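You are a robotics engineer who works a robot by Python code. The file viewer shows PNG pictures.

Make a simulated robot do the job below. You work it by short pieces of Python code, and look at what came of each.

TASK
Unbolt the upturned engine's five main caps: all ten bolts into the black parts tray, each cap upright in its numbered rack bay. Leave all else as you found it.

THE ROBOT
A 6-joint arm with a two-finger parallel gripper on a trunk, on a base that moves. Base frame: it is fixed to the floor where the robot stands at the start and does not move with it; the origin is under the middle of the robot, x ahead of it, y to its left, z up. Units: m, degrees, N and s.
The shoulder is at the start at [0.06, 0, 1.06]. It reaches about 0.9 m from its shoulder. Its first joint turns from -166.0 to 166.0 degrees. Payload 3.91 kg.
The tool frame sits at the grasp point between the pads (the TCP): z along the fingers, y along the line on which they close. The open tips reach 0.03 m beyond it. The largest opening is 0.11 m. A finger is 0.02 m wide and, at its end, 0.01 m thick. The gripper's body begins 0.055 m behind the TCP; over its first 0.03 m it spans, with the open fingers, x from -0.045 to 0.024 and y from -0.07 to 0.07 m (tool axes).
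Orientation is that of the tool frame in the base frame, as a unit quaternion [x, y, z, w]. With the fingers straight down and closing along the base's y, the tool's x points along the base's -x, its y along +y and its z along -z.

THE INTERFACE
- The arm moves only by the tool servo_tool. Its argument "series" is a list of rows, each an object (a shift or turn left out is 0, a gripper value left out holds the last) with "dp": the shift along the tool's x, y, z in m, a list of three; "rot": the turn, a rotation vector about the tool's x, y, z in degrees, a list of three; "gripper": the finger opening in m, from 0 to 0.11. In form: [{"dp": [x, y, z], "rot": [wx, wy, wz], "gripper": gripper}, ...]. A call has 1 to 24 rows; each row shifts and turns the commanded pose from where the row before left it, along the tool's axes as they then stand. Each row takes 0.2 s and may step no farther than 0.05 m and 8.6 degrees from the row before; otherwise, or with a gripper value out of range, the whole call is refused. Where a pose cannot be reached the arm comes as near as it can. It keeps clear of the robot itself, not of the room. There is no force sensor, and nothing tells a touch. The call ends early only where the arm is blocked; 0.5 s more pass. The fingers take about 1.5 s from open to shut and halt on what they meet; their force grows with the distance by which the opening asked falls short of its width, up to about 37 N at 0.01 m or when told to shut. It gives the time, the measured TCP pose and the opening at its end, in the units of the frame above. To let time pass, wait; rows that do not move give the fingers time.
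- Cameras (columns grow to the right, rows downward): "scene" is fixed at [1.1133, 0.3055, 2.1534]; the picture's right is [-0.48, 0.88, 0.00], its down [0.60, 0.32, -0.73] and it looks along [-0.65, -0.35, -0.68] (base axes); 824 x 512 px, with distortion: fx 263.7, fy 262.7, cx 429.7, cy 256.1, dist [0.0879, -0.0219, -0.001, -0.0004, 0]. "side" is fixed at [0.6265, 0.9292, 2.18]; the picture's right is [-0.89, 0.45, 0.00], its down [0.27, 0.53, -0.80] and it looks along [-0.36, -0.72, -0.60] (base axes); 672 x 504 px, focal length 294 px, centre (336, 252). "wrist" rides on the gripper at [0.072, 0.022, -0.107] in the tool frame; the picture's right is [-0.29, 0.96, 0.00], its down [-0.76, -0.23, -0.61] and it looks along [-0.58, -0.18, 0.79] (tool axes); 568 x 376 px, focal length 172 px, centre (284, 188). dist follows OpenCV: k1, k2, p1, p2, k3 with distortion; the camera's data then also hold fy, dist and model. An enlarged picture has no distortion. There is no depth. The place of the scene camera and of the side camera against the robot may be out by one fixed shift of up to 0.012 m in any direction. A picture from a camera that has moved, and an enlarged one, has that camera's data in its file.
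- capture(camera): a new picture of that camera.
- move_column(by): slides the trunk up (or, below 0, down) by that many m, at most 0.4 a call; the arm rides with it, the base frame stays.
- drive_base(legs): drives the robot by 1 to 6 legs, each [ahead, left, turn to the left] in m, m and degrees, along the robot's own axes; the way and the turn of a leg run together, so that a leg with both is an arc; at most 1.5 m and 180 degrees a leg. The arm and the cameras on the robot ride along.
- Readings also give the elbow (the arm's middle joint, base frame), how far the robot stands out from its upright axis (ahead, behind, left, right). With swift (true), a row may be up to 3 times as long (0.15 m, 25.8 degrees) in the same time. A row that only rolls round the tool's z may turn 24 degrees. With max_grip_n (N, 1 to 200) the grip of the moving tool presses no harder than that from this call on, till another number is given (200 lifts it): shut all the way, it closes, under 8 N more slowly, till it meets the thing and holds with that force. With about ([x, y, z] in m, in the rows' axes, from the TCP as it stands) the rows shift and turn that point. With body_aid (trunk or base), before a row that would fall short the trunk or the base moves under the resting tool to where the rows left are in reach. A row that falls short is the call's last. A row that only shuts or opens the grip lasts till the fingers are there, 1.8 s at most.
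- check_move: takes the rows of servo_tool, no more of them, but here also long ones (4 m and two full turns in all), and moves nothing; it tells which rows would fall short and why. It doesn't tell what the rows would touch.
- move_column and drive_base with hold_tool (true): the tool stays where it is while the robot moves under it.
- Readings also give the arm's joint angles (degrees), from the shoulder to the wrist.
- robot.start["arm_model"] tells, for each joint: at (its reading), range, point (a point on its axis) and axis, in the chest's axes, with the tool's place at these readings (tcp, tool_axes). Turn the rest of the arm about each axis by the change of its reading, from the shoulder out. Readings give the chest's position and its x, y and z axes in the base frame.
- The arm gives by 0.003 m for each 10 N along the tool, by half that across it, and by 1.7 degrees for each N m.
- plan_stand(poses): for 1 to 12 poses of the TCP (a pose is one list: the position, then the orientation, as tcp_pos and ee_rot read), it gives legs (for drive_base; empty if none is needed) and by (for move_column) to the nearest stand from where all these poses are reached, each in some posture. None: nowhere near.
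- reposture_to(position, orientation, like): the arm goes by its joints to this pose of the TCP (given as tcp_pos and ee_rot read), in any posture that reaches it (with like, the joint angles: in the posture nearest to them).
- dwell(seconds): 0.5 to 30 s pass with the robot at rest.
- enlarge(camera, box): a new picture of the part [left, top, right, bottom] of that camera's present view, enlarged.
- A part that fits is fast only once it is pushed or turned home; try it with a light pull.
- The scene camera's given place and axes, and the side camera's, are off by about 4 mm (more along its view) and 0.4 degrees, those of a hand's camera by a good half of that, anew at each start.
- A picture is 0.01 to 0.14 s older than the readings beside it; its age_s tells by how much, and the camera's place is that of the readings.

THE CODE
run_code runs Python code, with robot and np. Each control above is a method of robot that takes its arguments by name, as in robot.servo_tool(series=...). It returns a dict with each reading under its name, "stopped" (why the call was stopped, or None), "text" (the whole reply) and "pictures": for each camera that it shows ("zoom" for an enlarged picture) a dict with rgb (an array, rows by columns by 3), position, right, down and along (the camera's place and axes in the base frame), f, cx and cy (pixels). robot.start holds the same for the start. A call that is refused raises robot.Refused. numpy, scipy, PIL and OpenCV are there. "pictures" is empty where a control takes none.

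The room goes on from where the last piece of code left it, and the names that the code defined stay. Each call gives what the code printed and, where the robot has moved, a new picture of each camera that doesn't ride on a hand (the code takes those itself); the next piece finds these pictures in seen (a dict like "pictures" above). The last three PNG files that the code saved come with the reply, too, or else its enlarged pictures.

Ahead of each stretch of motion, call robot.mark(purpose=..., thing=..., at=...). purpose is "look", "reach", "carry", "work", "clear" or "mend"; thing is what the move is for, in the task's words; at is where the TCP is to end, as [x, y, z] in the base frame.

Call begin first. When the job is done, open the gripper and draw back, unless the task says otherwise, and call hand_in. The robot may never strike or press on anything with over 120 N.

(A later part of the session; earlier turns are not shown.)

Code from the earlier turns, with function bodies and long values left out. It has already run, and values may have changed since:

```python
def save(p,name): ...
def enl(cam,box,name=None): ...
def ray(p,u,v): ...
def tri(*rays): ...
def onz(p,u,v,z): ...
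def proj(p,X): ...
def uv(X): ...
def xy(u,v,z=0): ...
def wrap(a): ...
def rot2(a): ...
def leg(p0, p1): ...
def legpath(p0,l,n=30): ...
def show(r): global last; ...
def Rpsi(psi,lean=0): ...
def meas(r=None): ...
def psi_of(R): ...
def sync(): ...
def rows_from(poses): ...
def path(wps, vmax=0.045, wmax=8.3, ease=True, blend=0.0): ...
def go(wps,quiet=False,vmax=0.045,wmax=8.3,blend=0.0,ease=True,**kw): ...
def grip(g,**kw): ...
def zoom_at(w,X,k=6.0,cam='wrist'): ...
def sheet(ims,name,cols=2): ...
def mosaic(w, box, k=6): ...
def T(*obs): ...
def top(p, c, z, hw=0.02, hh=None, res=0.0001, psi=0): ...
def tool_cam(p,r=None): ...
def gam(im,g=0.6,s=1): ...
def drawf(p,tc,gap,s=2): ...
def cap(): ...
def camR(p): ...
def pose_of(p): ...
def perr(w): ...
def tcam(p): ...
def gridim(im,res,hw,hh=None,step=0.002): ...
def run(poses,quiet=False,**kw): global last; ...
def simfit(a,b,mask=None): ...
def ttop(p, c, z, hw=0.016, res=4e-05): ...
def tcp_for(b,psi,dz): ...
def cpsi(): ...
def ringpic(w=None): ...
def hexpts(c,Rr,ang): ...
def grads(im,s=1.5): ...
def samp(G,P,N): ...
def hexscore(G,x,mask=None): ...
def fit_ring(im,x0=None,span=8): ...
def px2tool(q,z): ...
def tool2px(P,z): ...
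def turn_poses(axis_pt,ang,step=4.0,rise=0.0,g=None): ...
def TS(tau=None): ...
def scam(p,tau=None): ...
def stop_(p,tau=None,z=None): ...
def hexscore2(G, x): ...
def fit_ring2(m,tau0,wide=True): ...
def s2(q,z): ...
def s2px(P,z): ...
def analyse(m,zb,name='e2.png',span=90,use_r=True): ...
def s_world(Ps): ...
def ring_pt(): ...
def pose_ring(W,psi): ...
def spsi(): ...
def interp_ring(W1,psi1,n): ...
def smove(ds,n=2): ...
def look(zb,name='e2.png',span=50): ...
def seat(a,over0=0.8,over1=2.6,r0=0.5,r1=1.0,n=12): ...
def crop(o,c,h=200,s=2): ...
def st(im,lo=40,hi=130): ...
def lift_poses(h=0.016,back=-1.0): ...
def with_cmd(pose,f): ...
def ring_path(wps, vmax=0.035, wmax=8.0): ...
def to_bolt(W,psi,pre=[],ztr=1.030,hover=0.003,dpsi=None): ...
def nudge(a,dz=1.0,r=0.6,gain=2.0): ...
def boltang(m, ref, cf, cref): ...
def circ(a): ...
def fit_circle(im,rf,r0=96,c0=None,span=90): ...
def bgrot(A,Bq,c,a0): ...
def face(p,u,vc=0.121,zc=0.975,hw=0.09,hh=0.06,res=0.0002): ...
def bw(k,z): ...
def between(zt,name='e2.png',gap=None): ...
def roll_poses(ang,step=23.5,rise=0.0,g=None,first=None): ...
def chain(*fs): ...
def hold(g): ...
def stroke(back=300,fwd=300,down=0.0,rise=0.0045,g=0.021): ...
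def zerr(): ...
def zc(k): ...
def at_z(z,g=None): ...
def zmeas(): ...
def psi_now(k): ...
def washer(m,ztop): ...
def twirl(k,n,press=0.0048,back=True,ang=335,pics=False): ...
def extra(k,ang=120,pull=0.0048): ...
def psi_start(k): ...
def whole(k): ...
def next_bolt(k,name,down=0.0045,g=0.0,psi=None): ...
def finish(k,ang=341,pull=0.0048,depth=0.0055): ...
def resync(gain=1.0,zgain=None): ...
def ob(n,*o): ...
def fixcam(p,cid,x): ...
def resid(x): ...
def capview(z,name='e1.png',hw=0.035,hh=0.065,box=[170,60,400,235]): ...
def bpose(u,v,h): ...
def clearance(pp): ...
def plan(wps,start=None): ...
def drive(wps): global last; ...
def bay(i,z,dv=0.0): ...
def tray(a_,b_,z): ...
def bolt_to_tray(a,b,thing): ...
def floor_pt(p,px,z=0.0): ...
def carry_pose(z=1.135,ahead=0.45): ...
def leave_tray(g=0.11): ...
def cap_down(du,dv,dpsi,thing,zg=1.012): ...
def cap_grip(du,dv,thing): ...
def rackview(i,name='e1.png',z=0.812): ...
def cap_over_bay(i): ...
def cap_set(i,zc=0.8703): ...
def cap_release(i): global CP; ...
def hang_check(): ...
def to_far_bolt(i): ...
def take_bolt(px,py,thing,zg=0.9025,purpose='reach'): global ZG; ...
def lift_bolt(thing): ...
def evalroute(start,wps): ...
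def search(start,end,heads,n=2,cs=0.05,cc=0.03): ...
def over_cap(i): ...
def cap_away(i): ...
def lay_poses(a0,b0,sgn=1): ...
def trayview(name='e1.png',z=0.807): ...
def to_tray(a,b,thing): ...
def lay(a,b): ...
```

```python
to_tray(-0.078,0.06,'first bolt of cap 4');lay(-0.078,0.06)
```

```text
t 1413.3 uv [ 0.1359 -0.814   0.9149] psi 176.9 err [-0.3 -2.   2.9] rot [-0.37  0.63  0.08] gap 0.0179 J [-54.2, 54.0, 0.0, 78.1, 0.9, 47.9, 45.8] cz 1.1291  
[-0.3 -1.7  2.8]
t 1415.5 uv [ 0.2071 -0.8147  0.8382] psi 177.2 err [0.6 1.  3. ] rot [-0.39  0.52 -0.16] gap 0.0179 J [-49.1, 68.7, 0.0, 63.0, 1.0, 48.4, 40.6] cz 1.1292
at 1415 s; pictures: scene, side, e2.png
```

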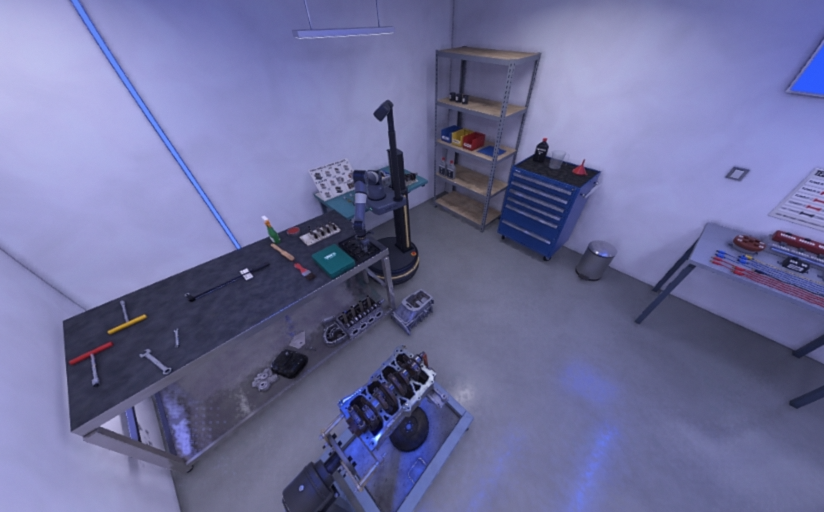

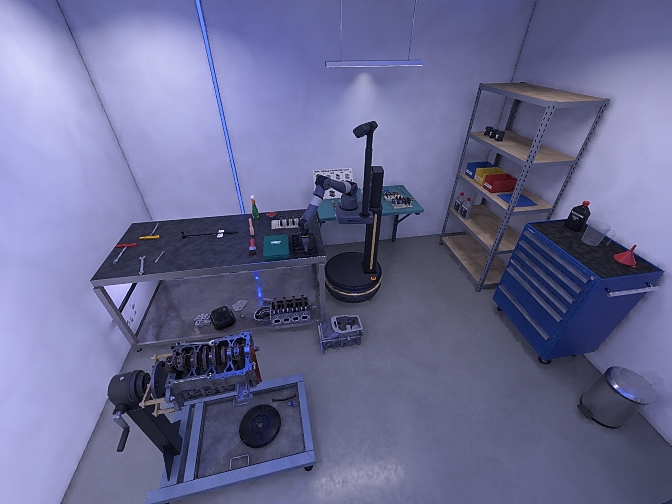

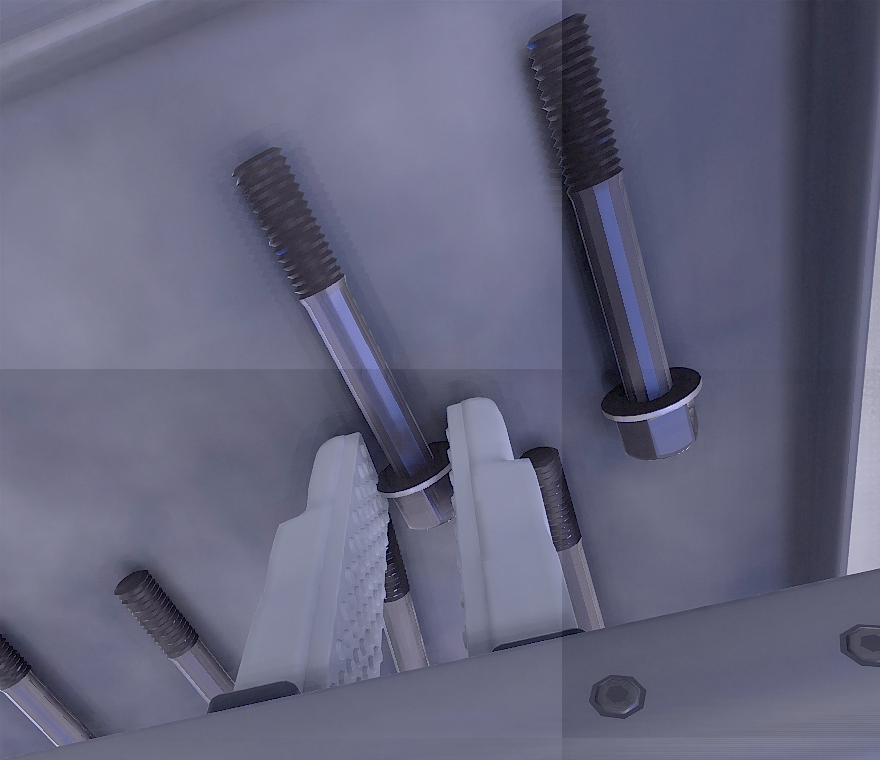

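```python
to_far_bolt(4)
```

```text
t 1419.3 uv [ 0.3634 -1.2865  0.9298] psi 177.2 err [ 2.8  2.2 -2.2] rot [-0.29  0.39 -0.06] gap 0.0336 J [1.0, 65.0, 0.0, 50.9, 0.3, 64.5, -9.0] cz 1.1288
at 1419 s; pictures: scene, side, e1.png, e3.png
```

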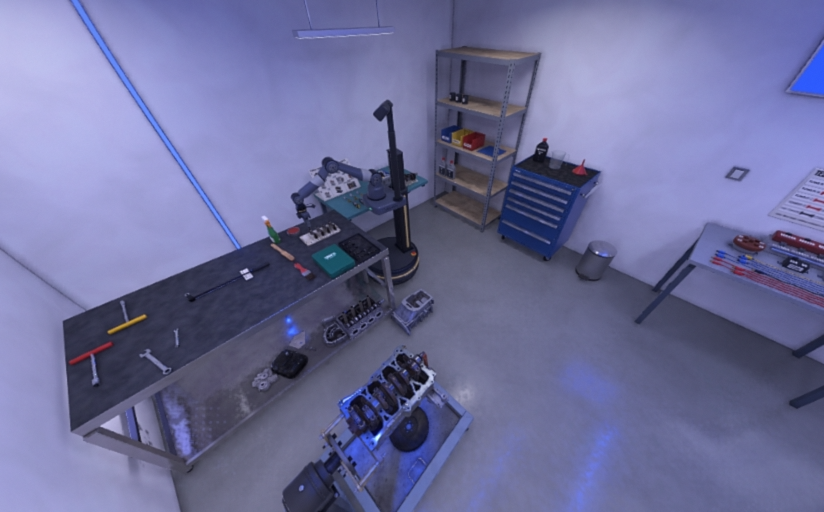

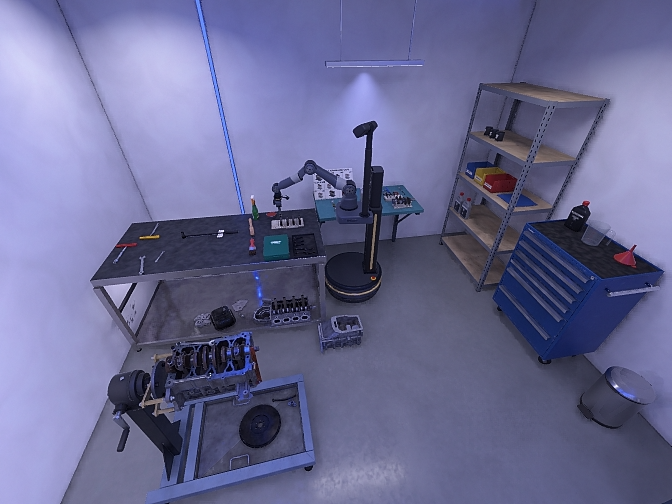

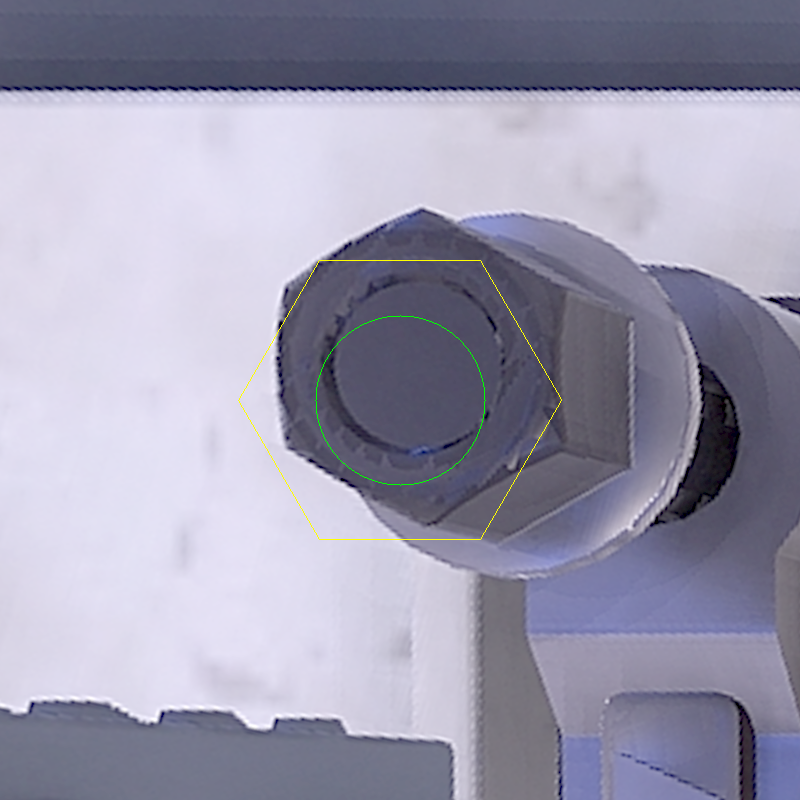

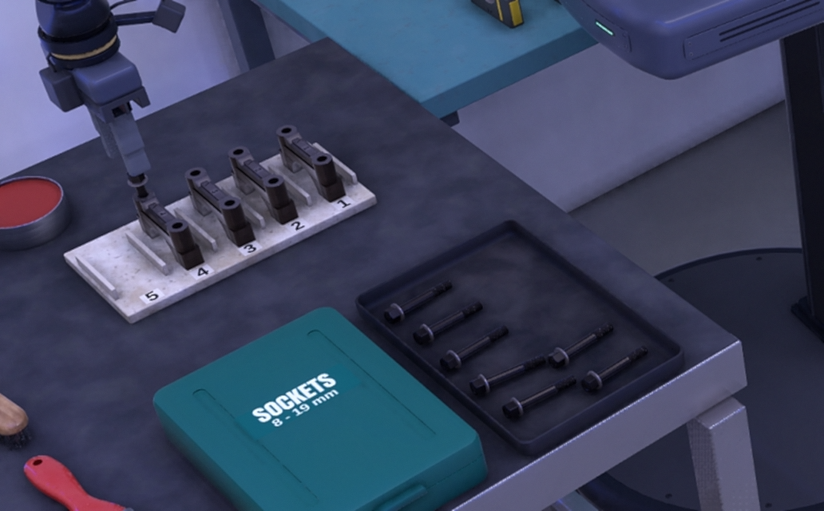

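```python
take_bolt(417,365,'second bolt of cap 4',zg=0.9022);lift_bolt('second bolt of cap 4');hang_check()
```

```text
t 1421.6 uv [ 0.3607 -1.2897  0.9018] psi 177.2 err [-0.8 -0.5 -0.4] rot [-0.24  0.73 -0.06] gap 0.0183 J [1.3, 67.7, 0.0, 51.3, 0.2, 61.7, -9.3] cz 1.1288  
ZG 0.9006973230280841
t 1423.9 uv [ 0.3601 -1.2896  0.9675] psi 177.2 err [-1.4 -0.4 -0.5] rot [-0.24  0.73 -0.06] gap 0.0183 J [1.2, 61.5, 0.0, 51.1, 0.1, 68.1, -9.1] cz 1.1288
at 1424 s; pictures: scene, side, e1.png, e2.png, e3.png
```

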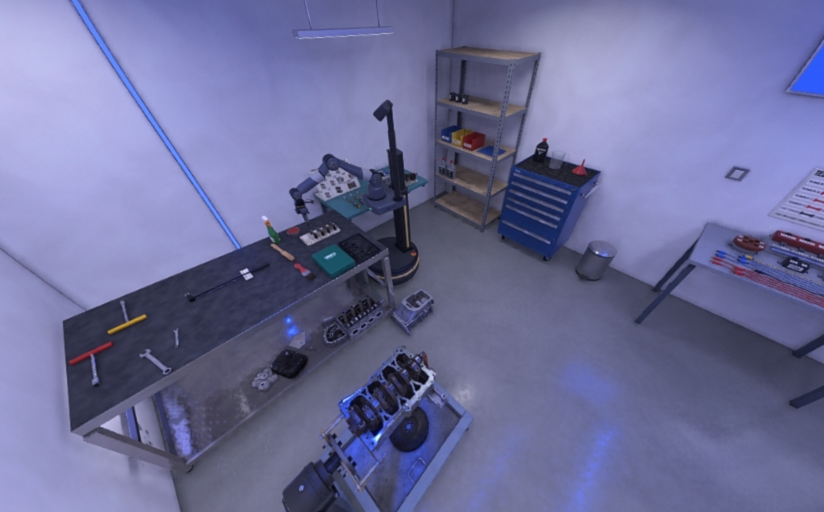

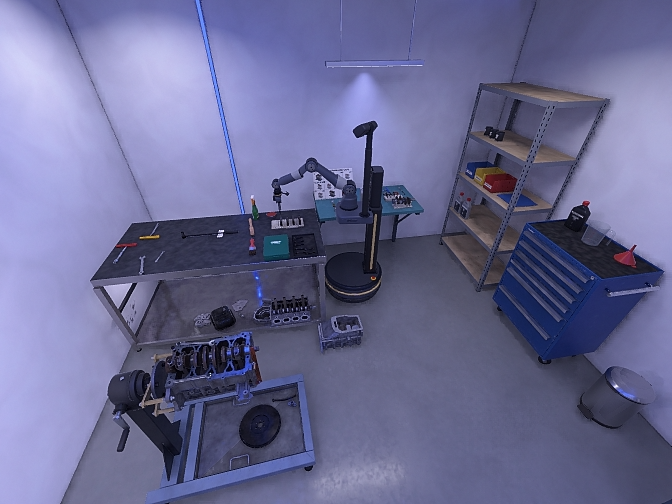

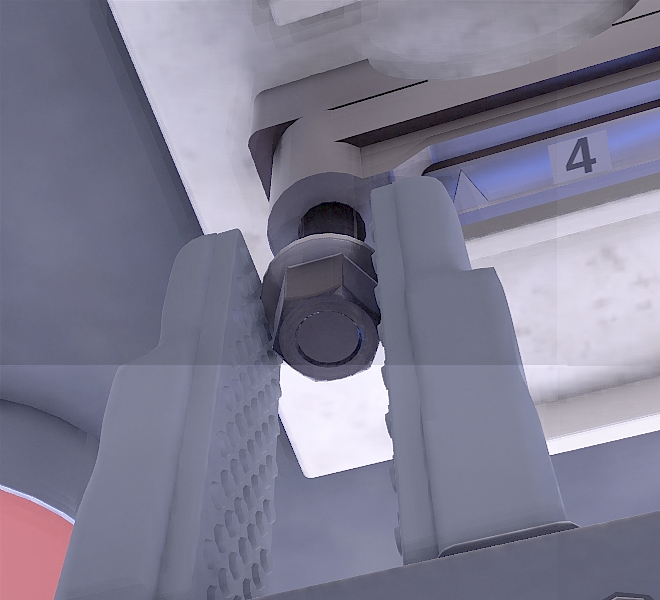

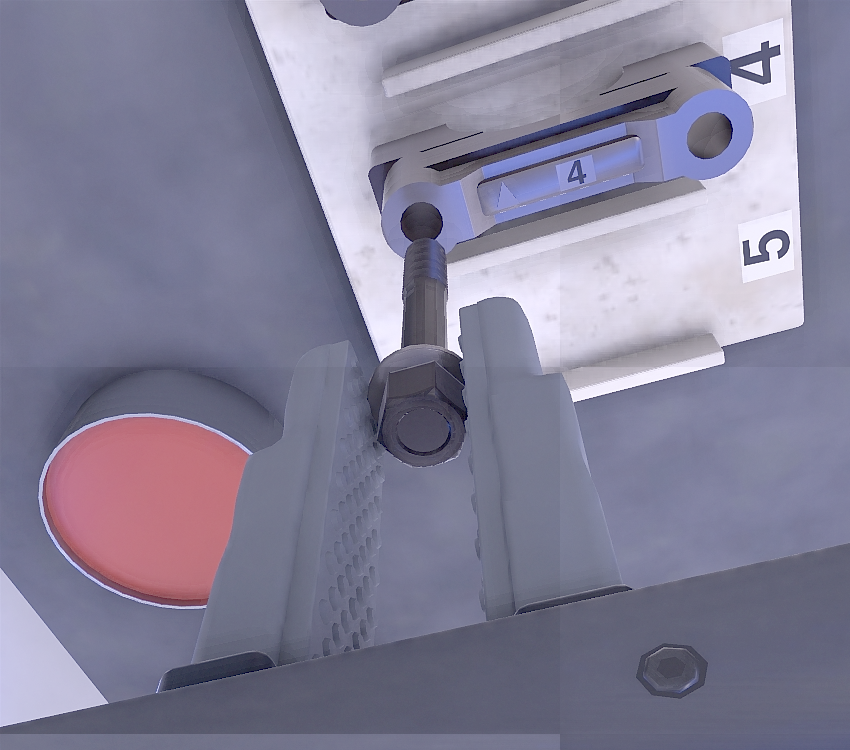

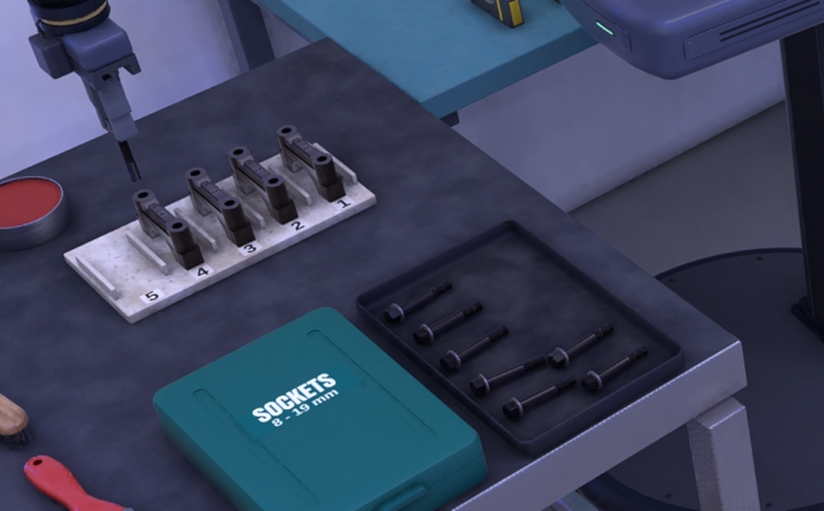

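```python
to_tray(-0.079,0.01,'second bolt of cap 4');lay(-0.079,0.01)
```

```text
t 1427.4 uv [ 0.1279 -0.8605  0.9129] psi 177.2 err [-4.7  1.3  0.9] rot [-0.31  0.28 -0.16] gap 0.0183 J [-50.8, 50.3, 0.0, 86.7, 0.8, 43.1, 42.3] cz 1.1299  
[-4.2  1.1  1.1]
t 1430.0 uv [ 0.2032 -0.8666  0.8373] psi 177.2 err [ 0.3 -1.1  2.1] rot [-0.29  0.39 -0.16] gap 0.0179 J [-45.1, 65.4, 0.0, 71.6, 0.7, 43.1, 36.7] cz 1.1299
at 1430 s; pictures: scene, side, e2.png
```

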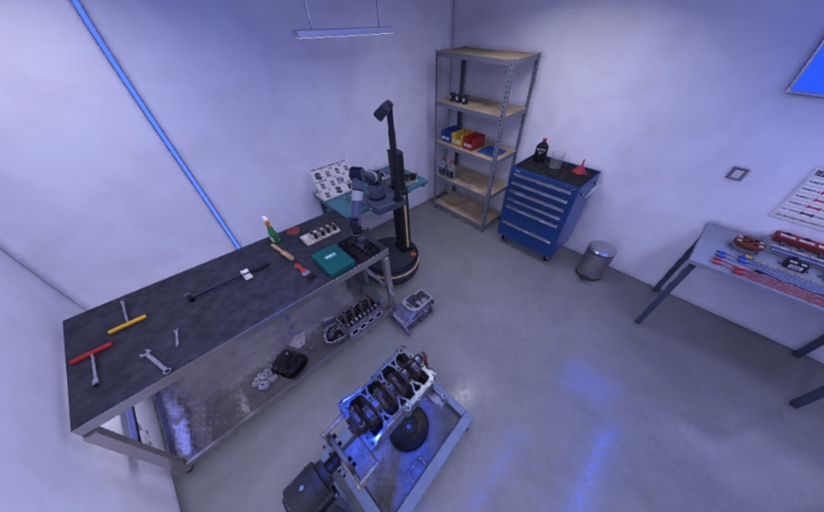

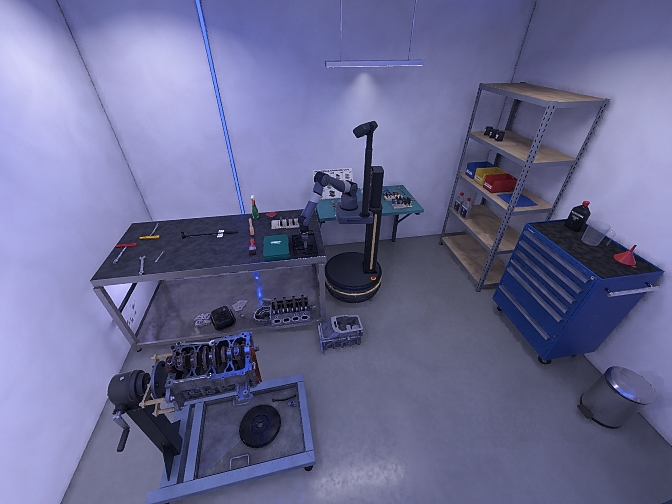

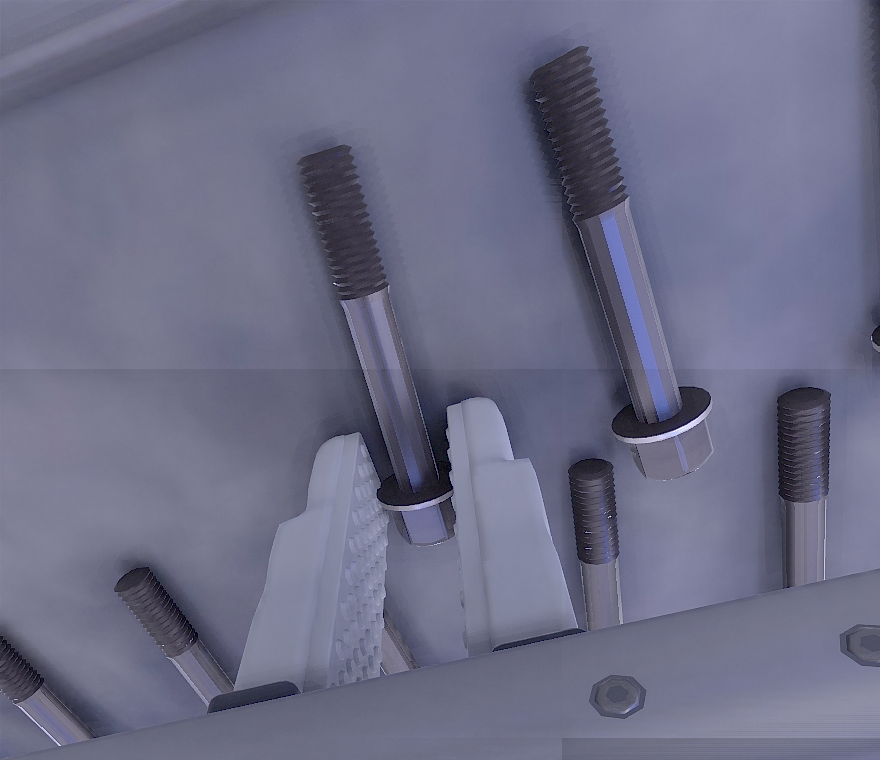

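```python
leave_tray()
enl('scene',[305,205,385,270],'e3.png')
robot.mark(purpose='reach',thing='main cap 5',at=xy(0.89,0.33,1.12).round(4).tolist())
drive([(-0.64,-0.49,-40),(0.13,0.755,-62)])
drive([(0.72,0.745,-68)])
over_cap(5)
```

```text
t 1433.5 uv [ 0.1566 -1.2402  1.1193] psi 169.6 err [ 2.9 -3.1 -0.7] rot [-0.35  0.54 -0.29] gap 0.11 J [0.5, 20.0, 0.0, 92.6, 0.3, 67.8, -1.0] cz 1.1292  
[[-0.608, 0.454, -29.3], [-0.486, 1.39, -22.0]] {'stand': np.float64(0.124), 'casting': np.float64(0.048), 'bench': np.float64(0.043)}
t 1444.4 base uv [0.1213 0.7525] head -60.3 tcp [0.3461 0.3572 1.1201] gap 0.11  
[[0.268, 0.536, -7.7]] {'stand': np.float64(0.067), 'casting': np.float64(0.883), 'bench': np.float64(1.185)}
t 1447.8 base uv [0.7062 0.756 ] head -67.9 tcp [0.8783 0.3345 1.12  ] gap 0.11  
t 1450.2 uv [0.937  0.1246 1.0728] psi -179.6 err [ 0.1  0.7 -2.2] rot [-0.74 -0.37 -0.39] gap 0.11 J [2.8, 56.0, 0.0, 42.6, 0.6, 81.8, -70.9] cz 1.1299  
1.0727183108228187
at 1450 s; pictures: scene, side, e3.png, e1.png, e2.png
```

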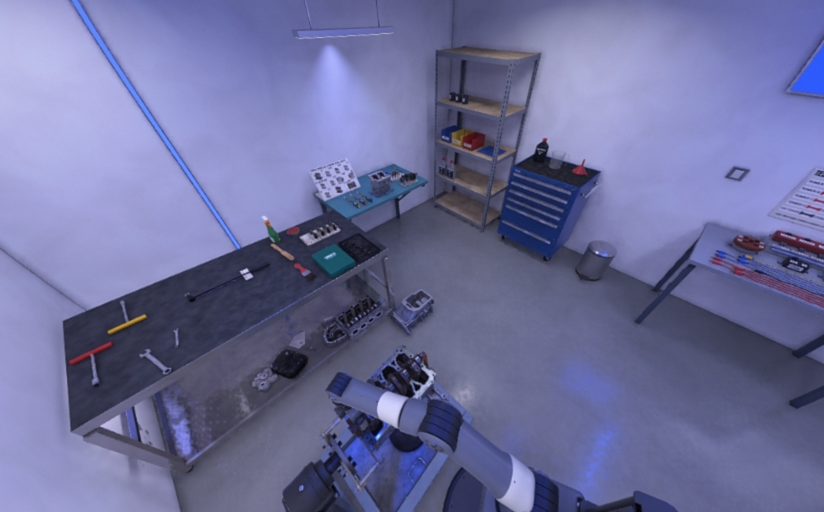

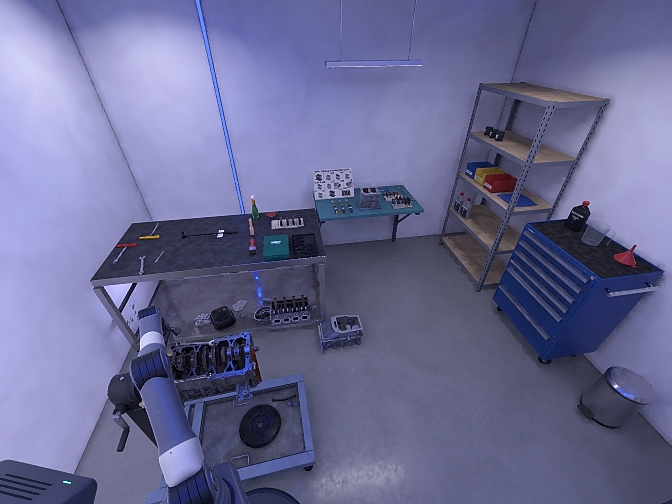

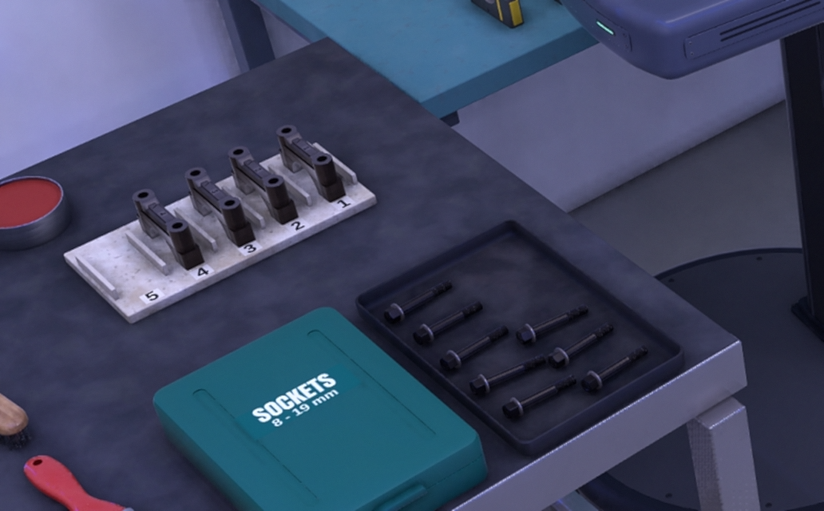

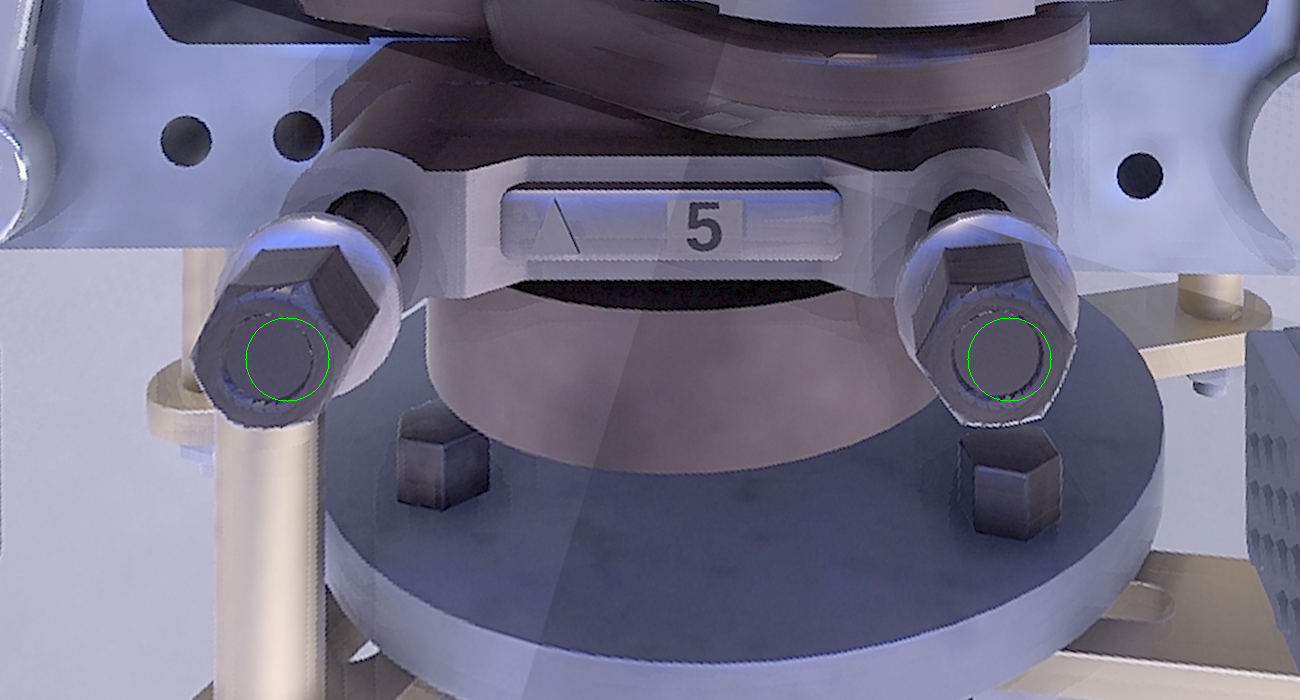

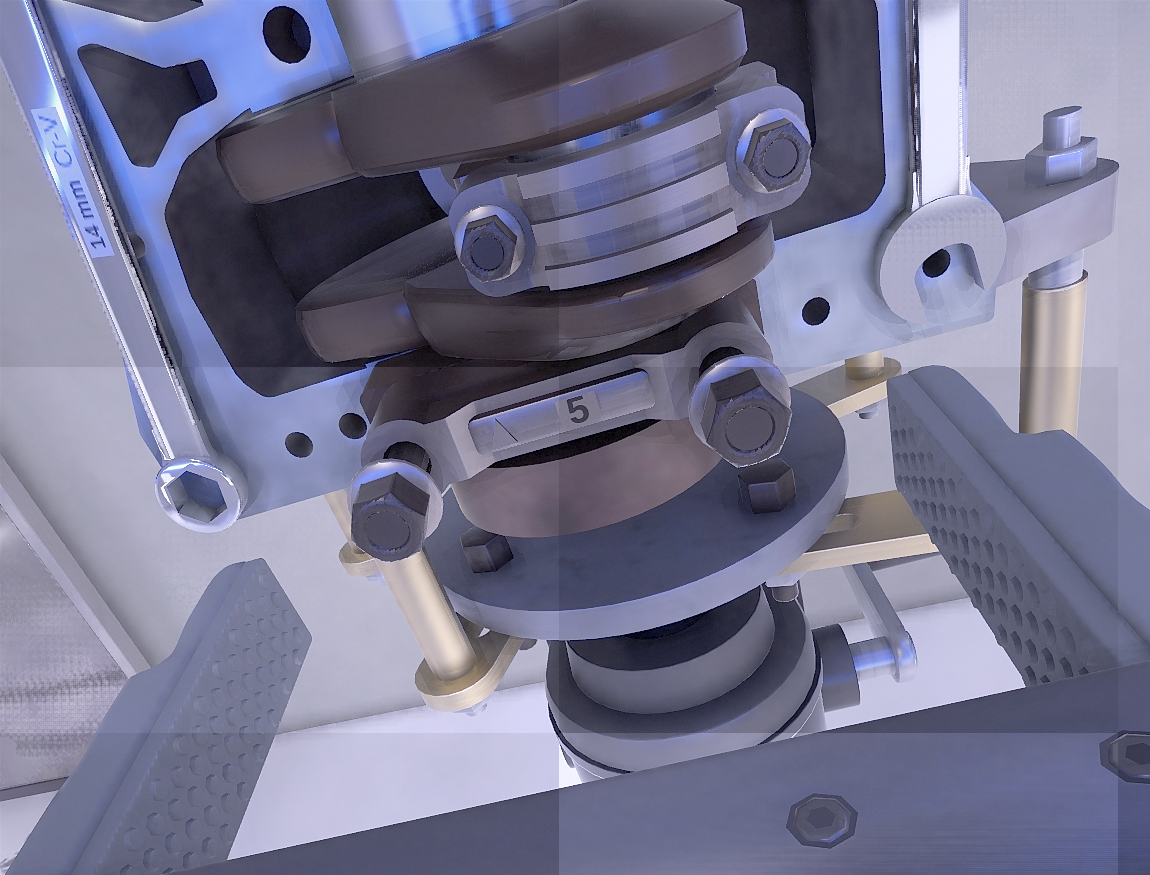

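```python
m,im=cap_down(-0.4,-1.6,0.0,'main cap 5',zg=1.0125)
capview(zmeas()-1.001,'e3.png');
```

```text
t 1451.4 uv [0.9371 0.1215 1.0119] psi -179.7 err [ 0.4 -0.4 -0.6] rot [-0.62 -0.39 -0.27] gap 0.11 J [2.8, 59.8, 0.0, 46.1, 0.6, 74.4, -70.8] cz 1.1299  
1.0120459937099366
at 1451 s; pictures: scene, side, e1.png, e3.png
```

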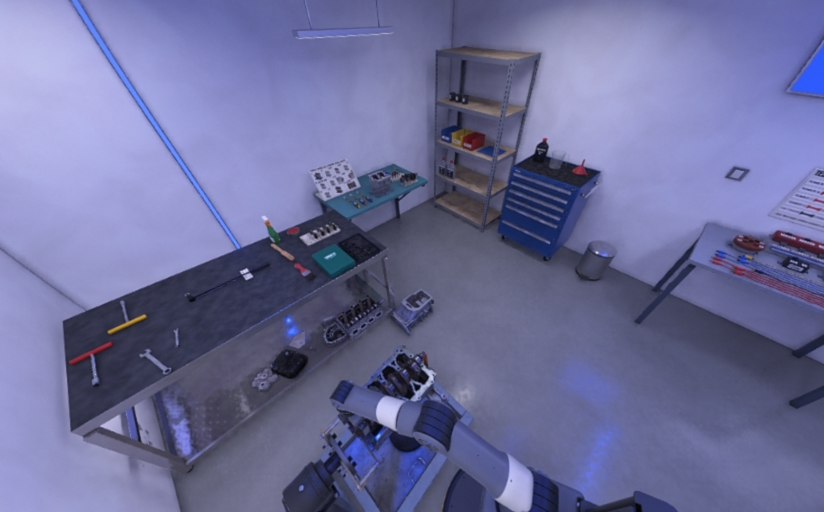

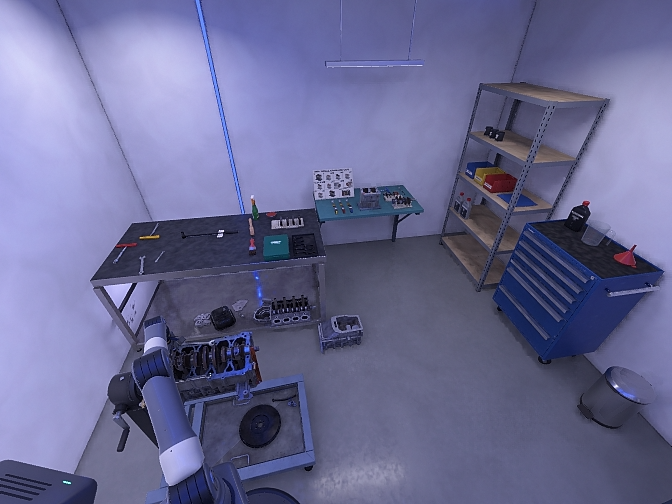

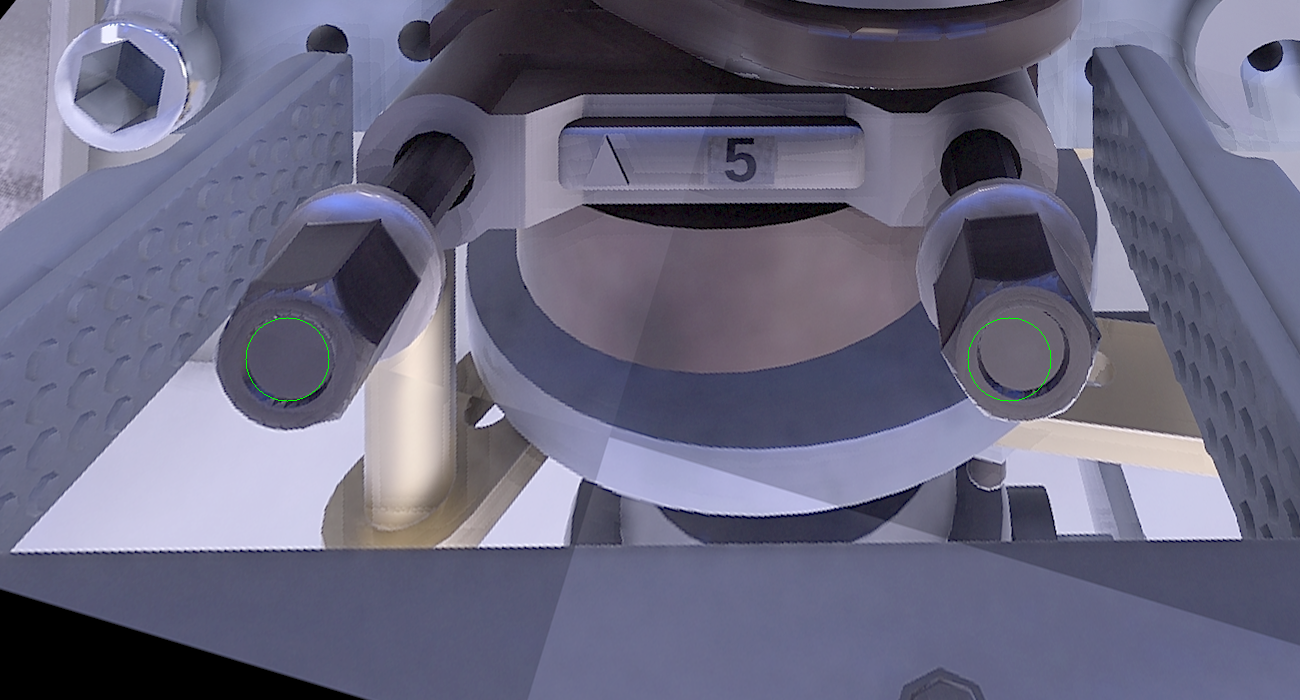

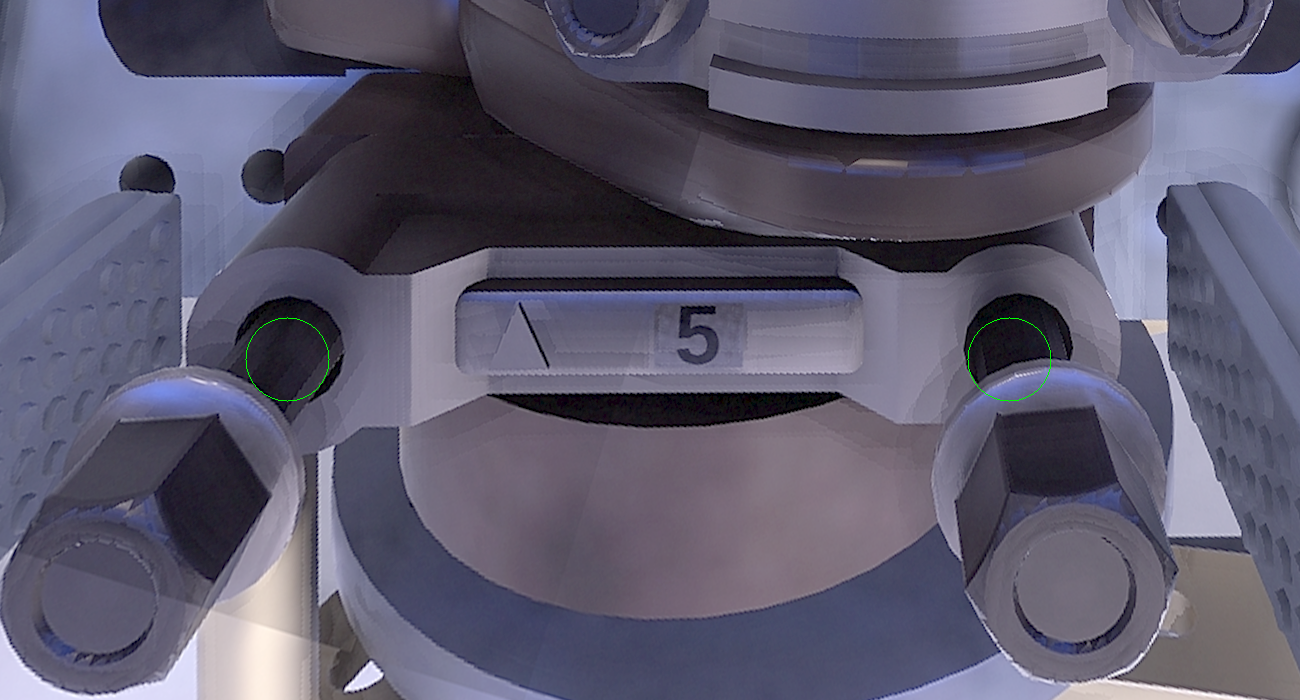

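```python
cap_grip(-0.7,0.5,'main cap 5')
```

```text
t 1452.8 uv [0.9368 0.1215 1.0127] psi -179.8 err [ 0.8 -0.8  0.2] rot [-0.61 -0.27 -0.16] gap 0.0947 J [2.9, 59.8, 0.0, 46.0, 0.5, 74.6, -70.9] cz 1.1299  
t 1454.8 uv [0.9358 0.1226 1.044 ] psi -179.8 err [-0.2  0.3 -0.5] rot [-0.71 -0.15 -0.16] gap 0.0944 J [2.9, 57.6, 0.0, 44.5, 0.5, 78.4, -70.9] cz 1.1299
at 1455 s; pictures: scene, side, e1.png, e2.png
```

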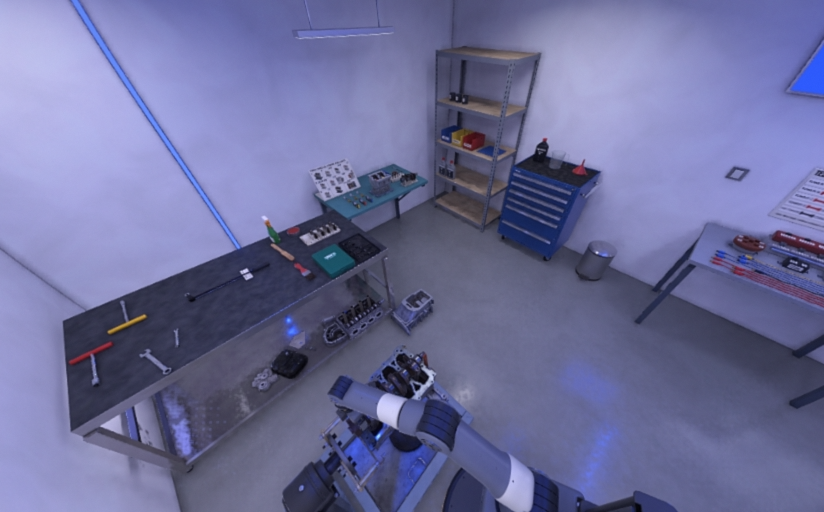

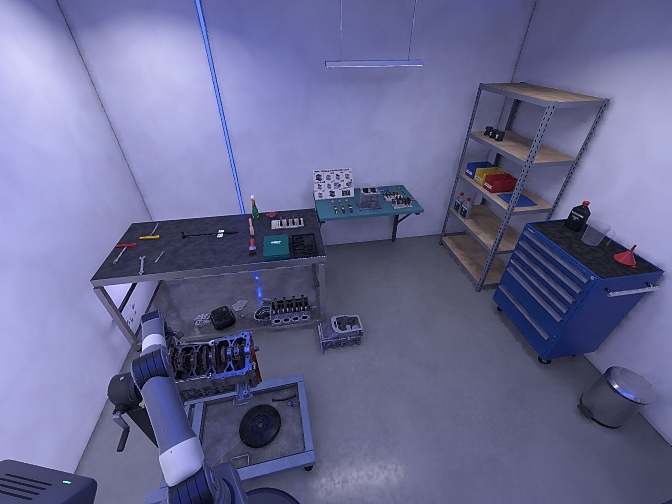

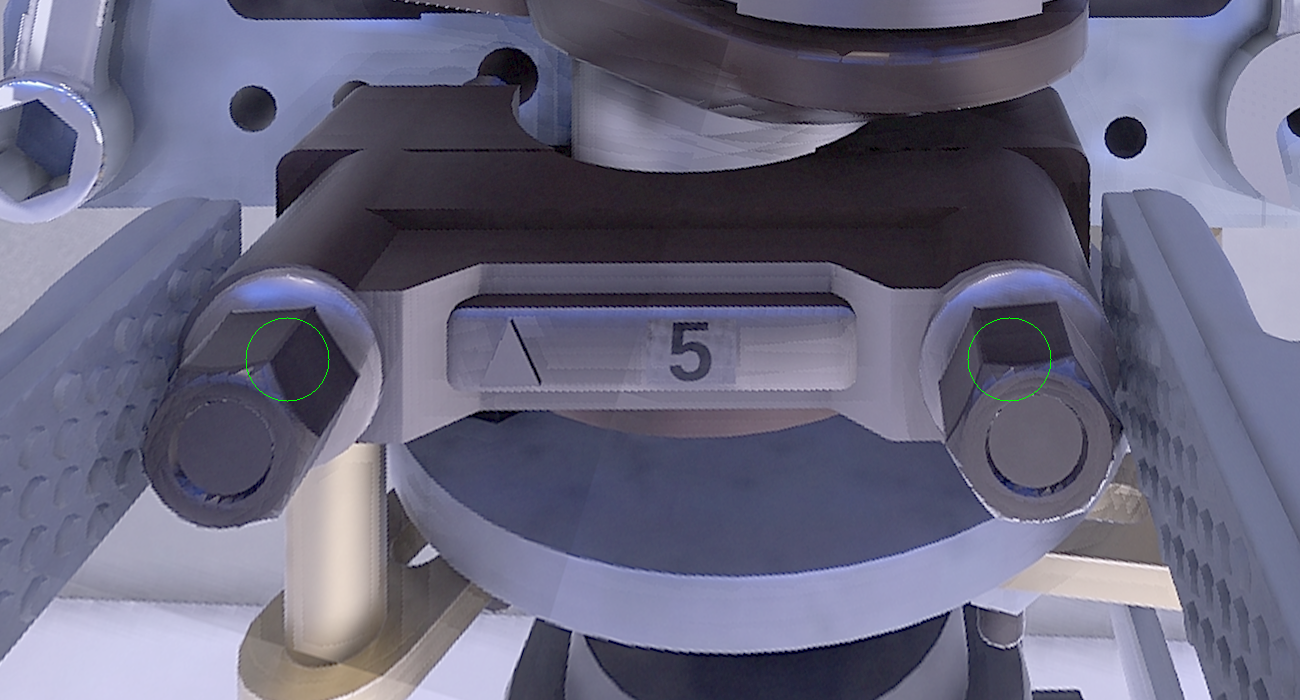

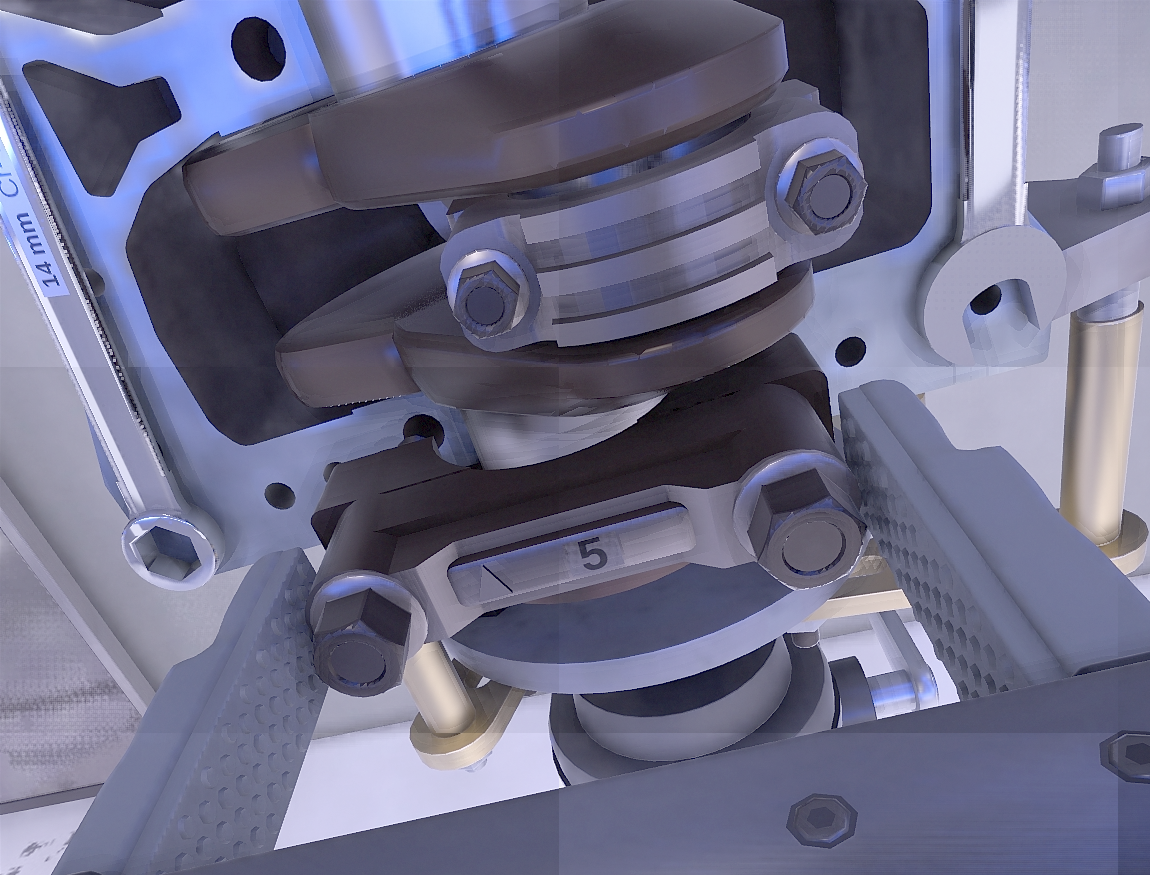

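```python
cap_away(5)
drive([(0.15,0.755,-62),(-0.63,-0.49,-40)])
drive([(-0.283,-1.155,-10)])
m,im=capview(0.0115,'e2.png')
enl('scene',[320,335,450,465],'e3.png')
ps=path([(bay(5,0.985),Rpsi(177.1),None),(bay(5,0.870),None,None),(bay(5,0.90,-0.0362),None,None)],0.045,8.3,True,0.0)
print(robot.check_move(series=rows_from(ps))['text'][:600])
```

```text
t 1459.2 uv [0.9137 0.2445 1.1465] psi 112.0 err [ 0.7 -1.8  1.5] rot [-0.2   0.47  0.06] gap 0.0944 J [0.5, 32.4, 0.0, 69.9, 0.3, 78.2, -0.3] cz 1.1299  
[[-0.235, -0.504, 5.9], [0.48, -1.398, 22.0]] {'stand': np.float64(0.078), 'casting': np.float64(0.074), 'bench': np.float64(0.429)}
t 1513.0 base uv [-0.6032 -0.4875] head -38.6 tcp [-0.1756 -0.8305  1.1471] gap 0.0944  
[[0.572, -0.482, 28.6]] {'stand': np.float64(0.707), 'casting': np.float64(0.027), 'bench': np.float64(0.038)}
t 1517.3 base uv [-0.2796 -1.1621] head -8.8 tcp [ 0.2641 -1.2537  1.1468] gap 0.0944  
every row is in reach
at 1517 s; pictures: scene, side, e1.png, e2.png, e3.png
```

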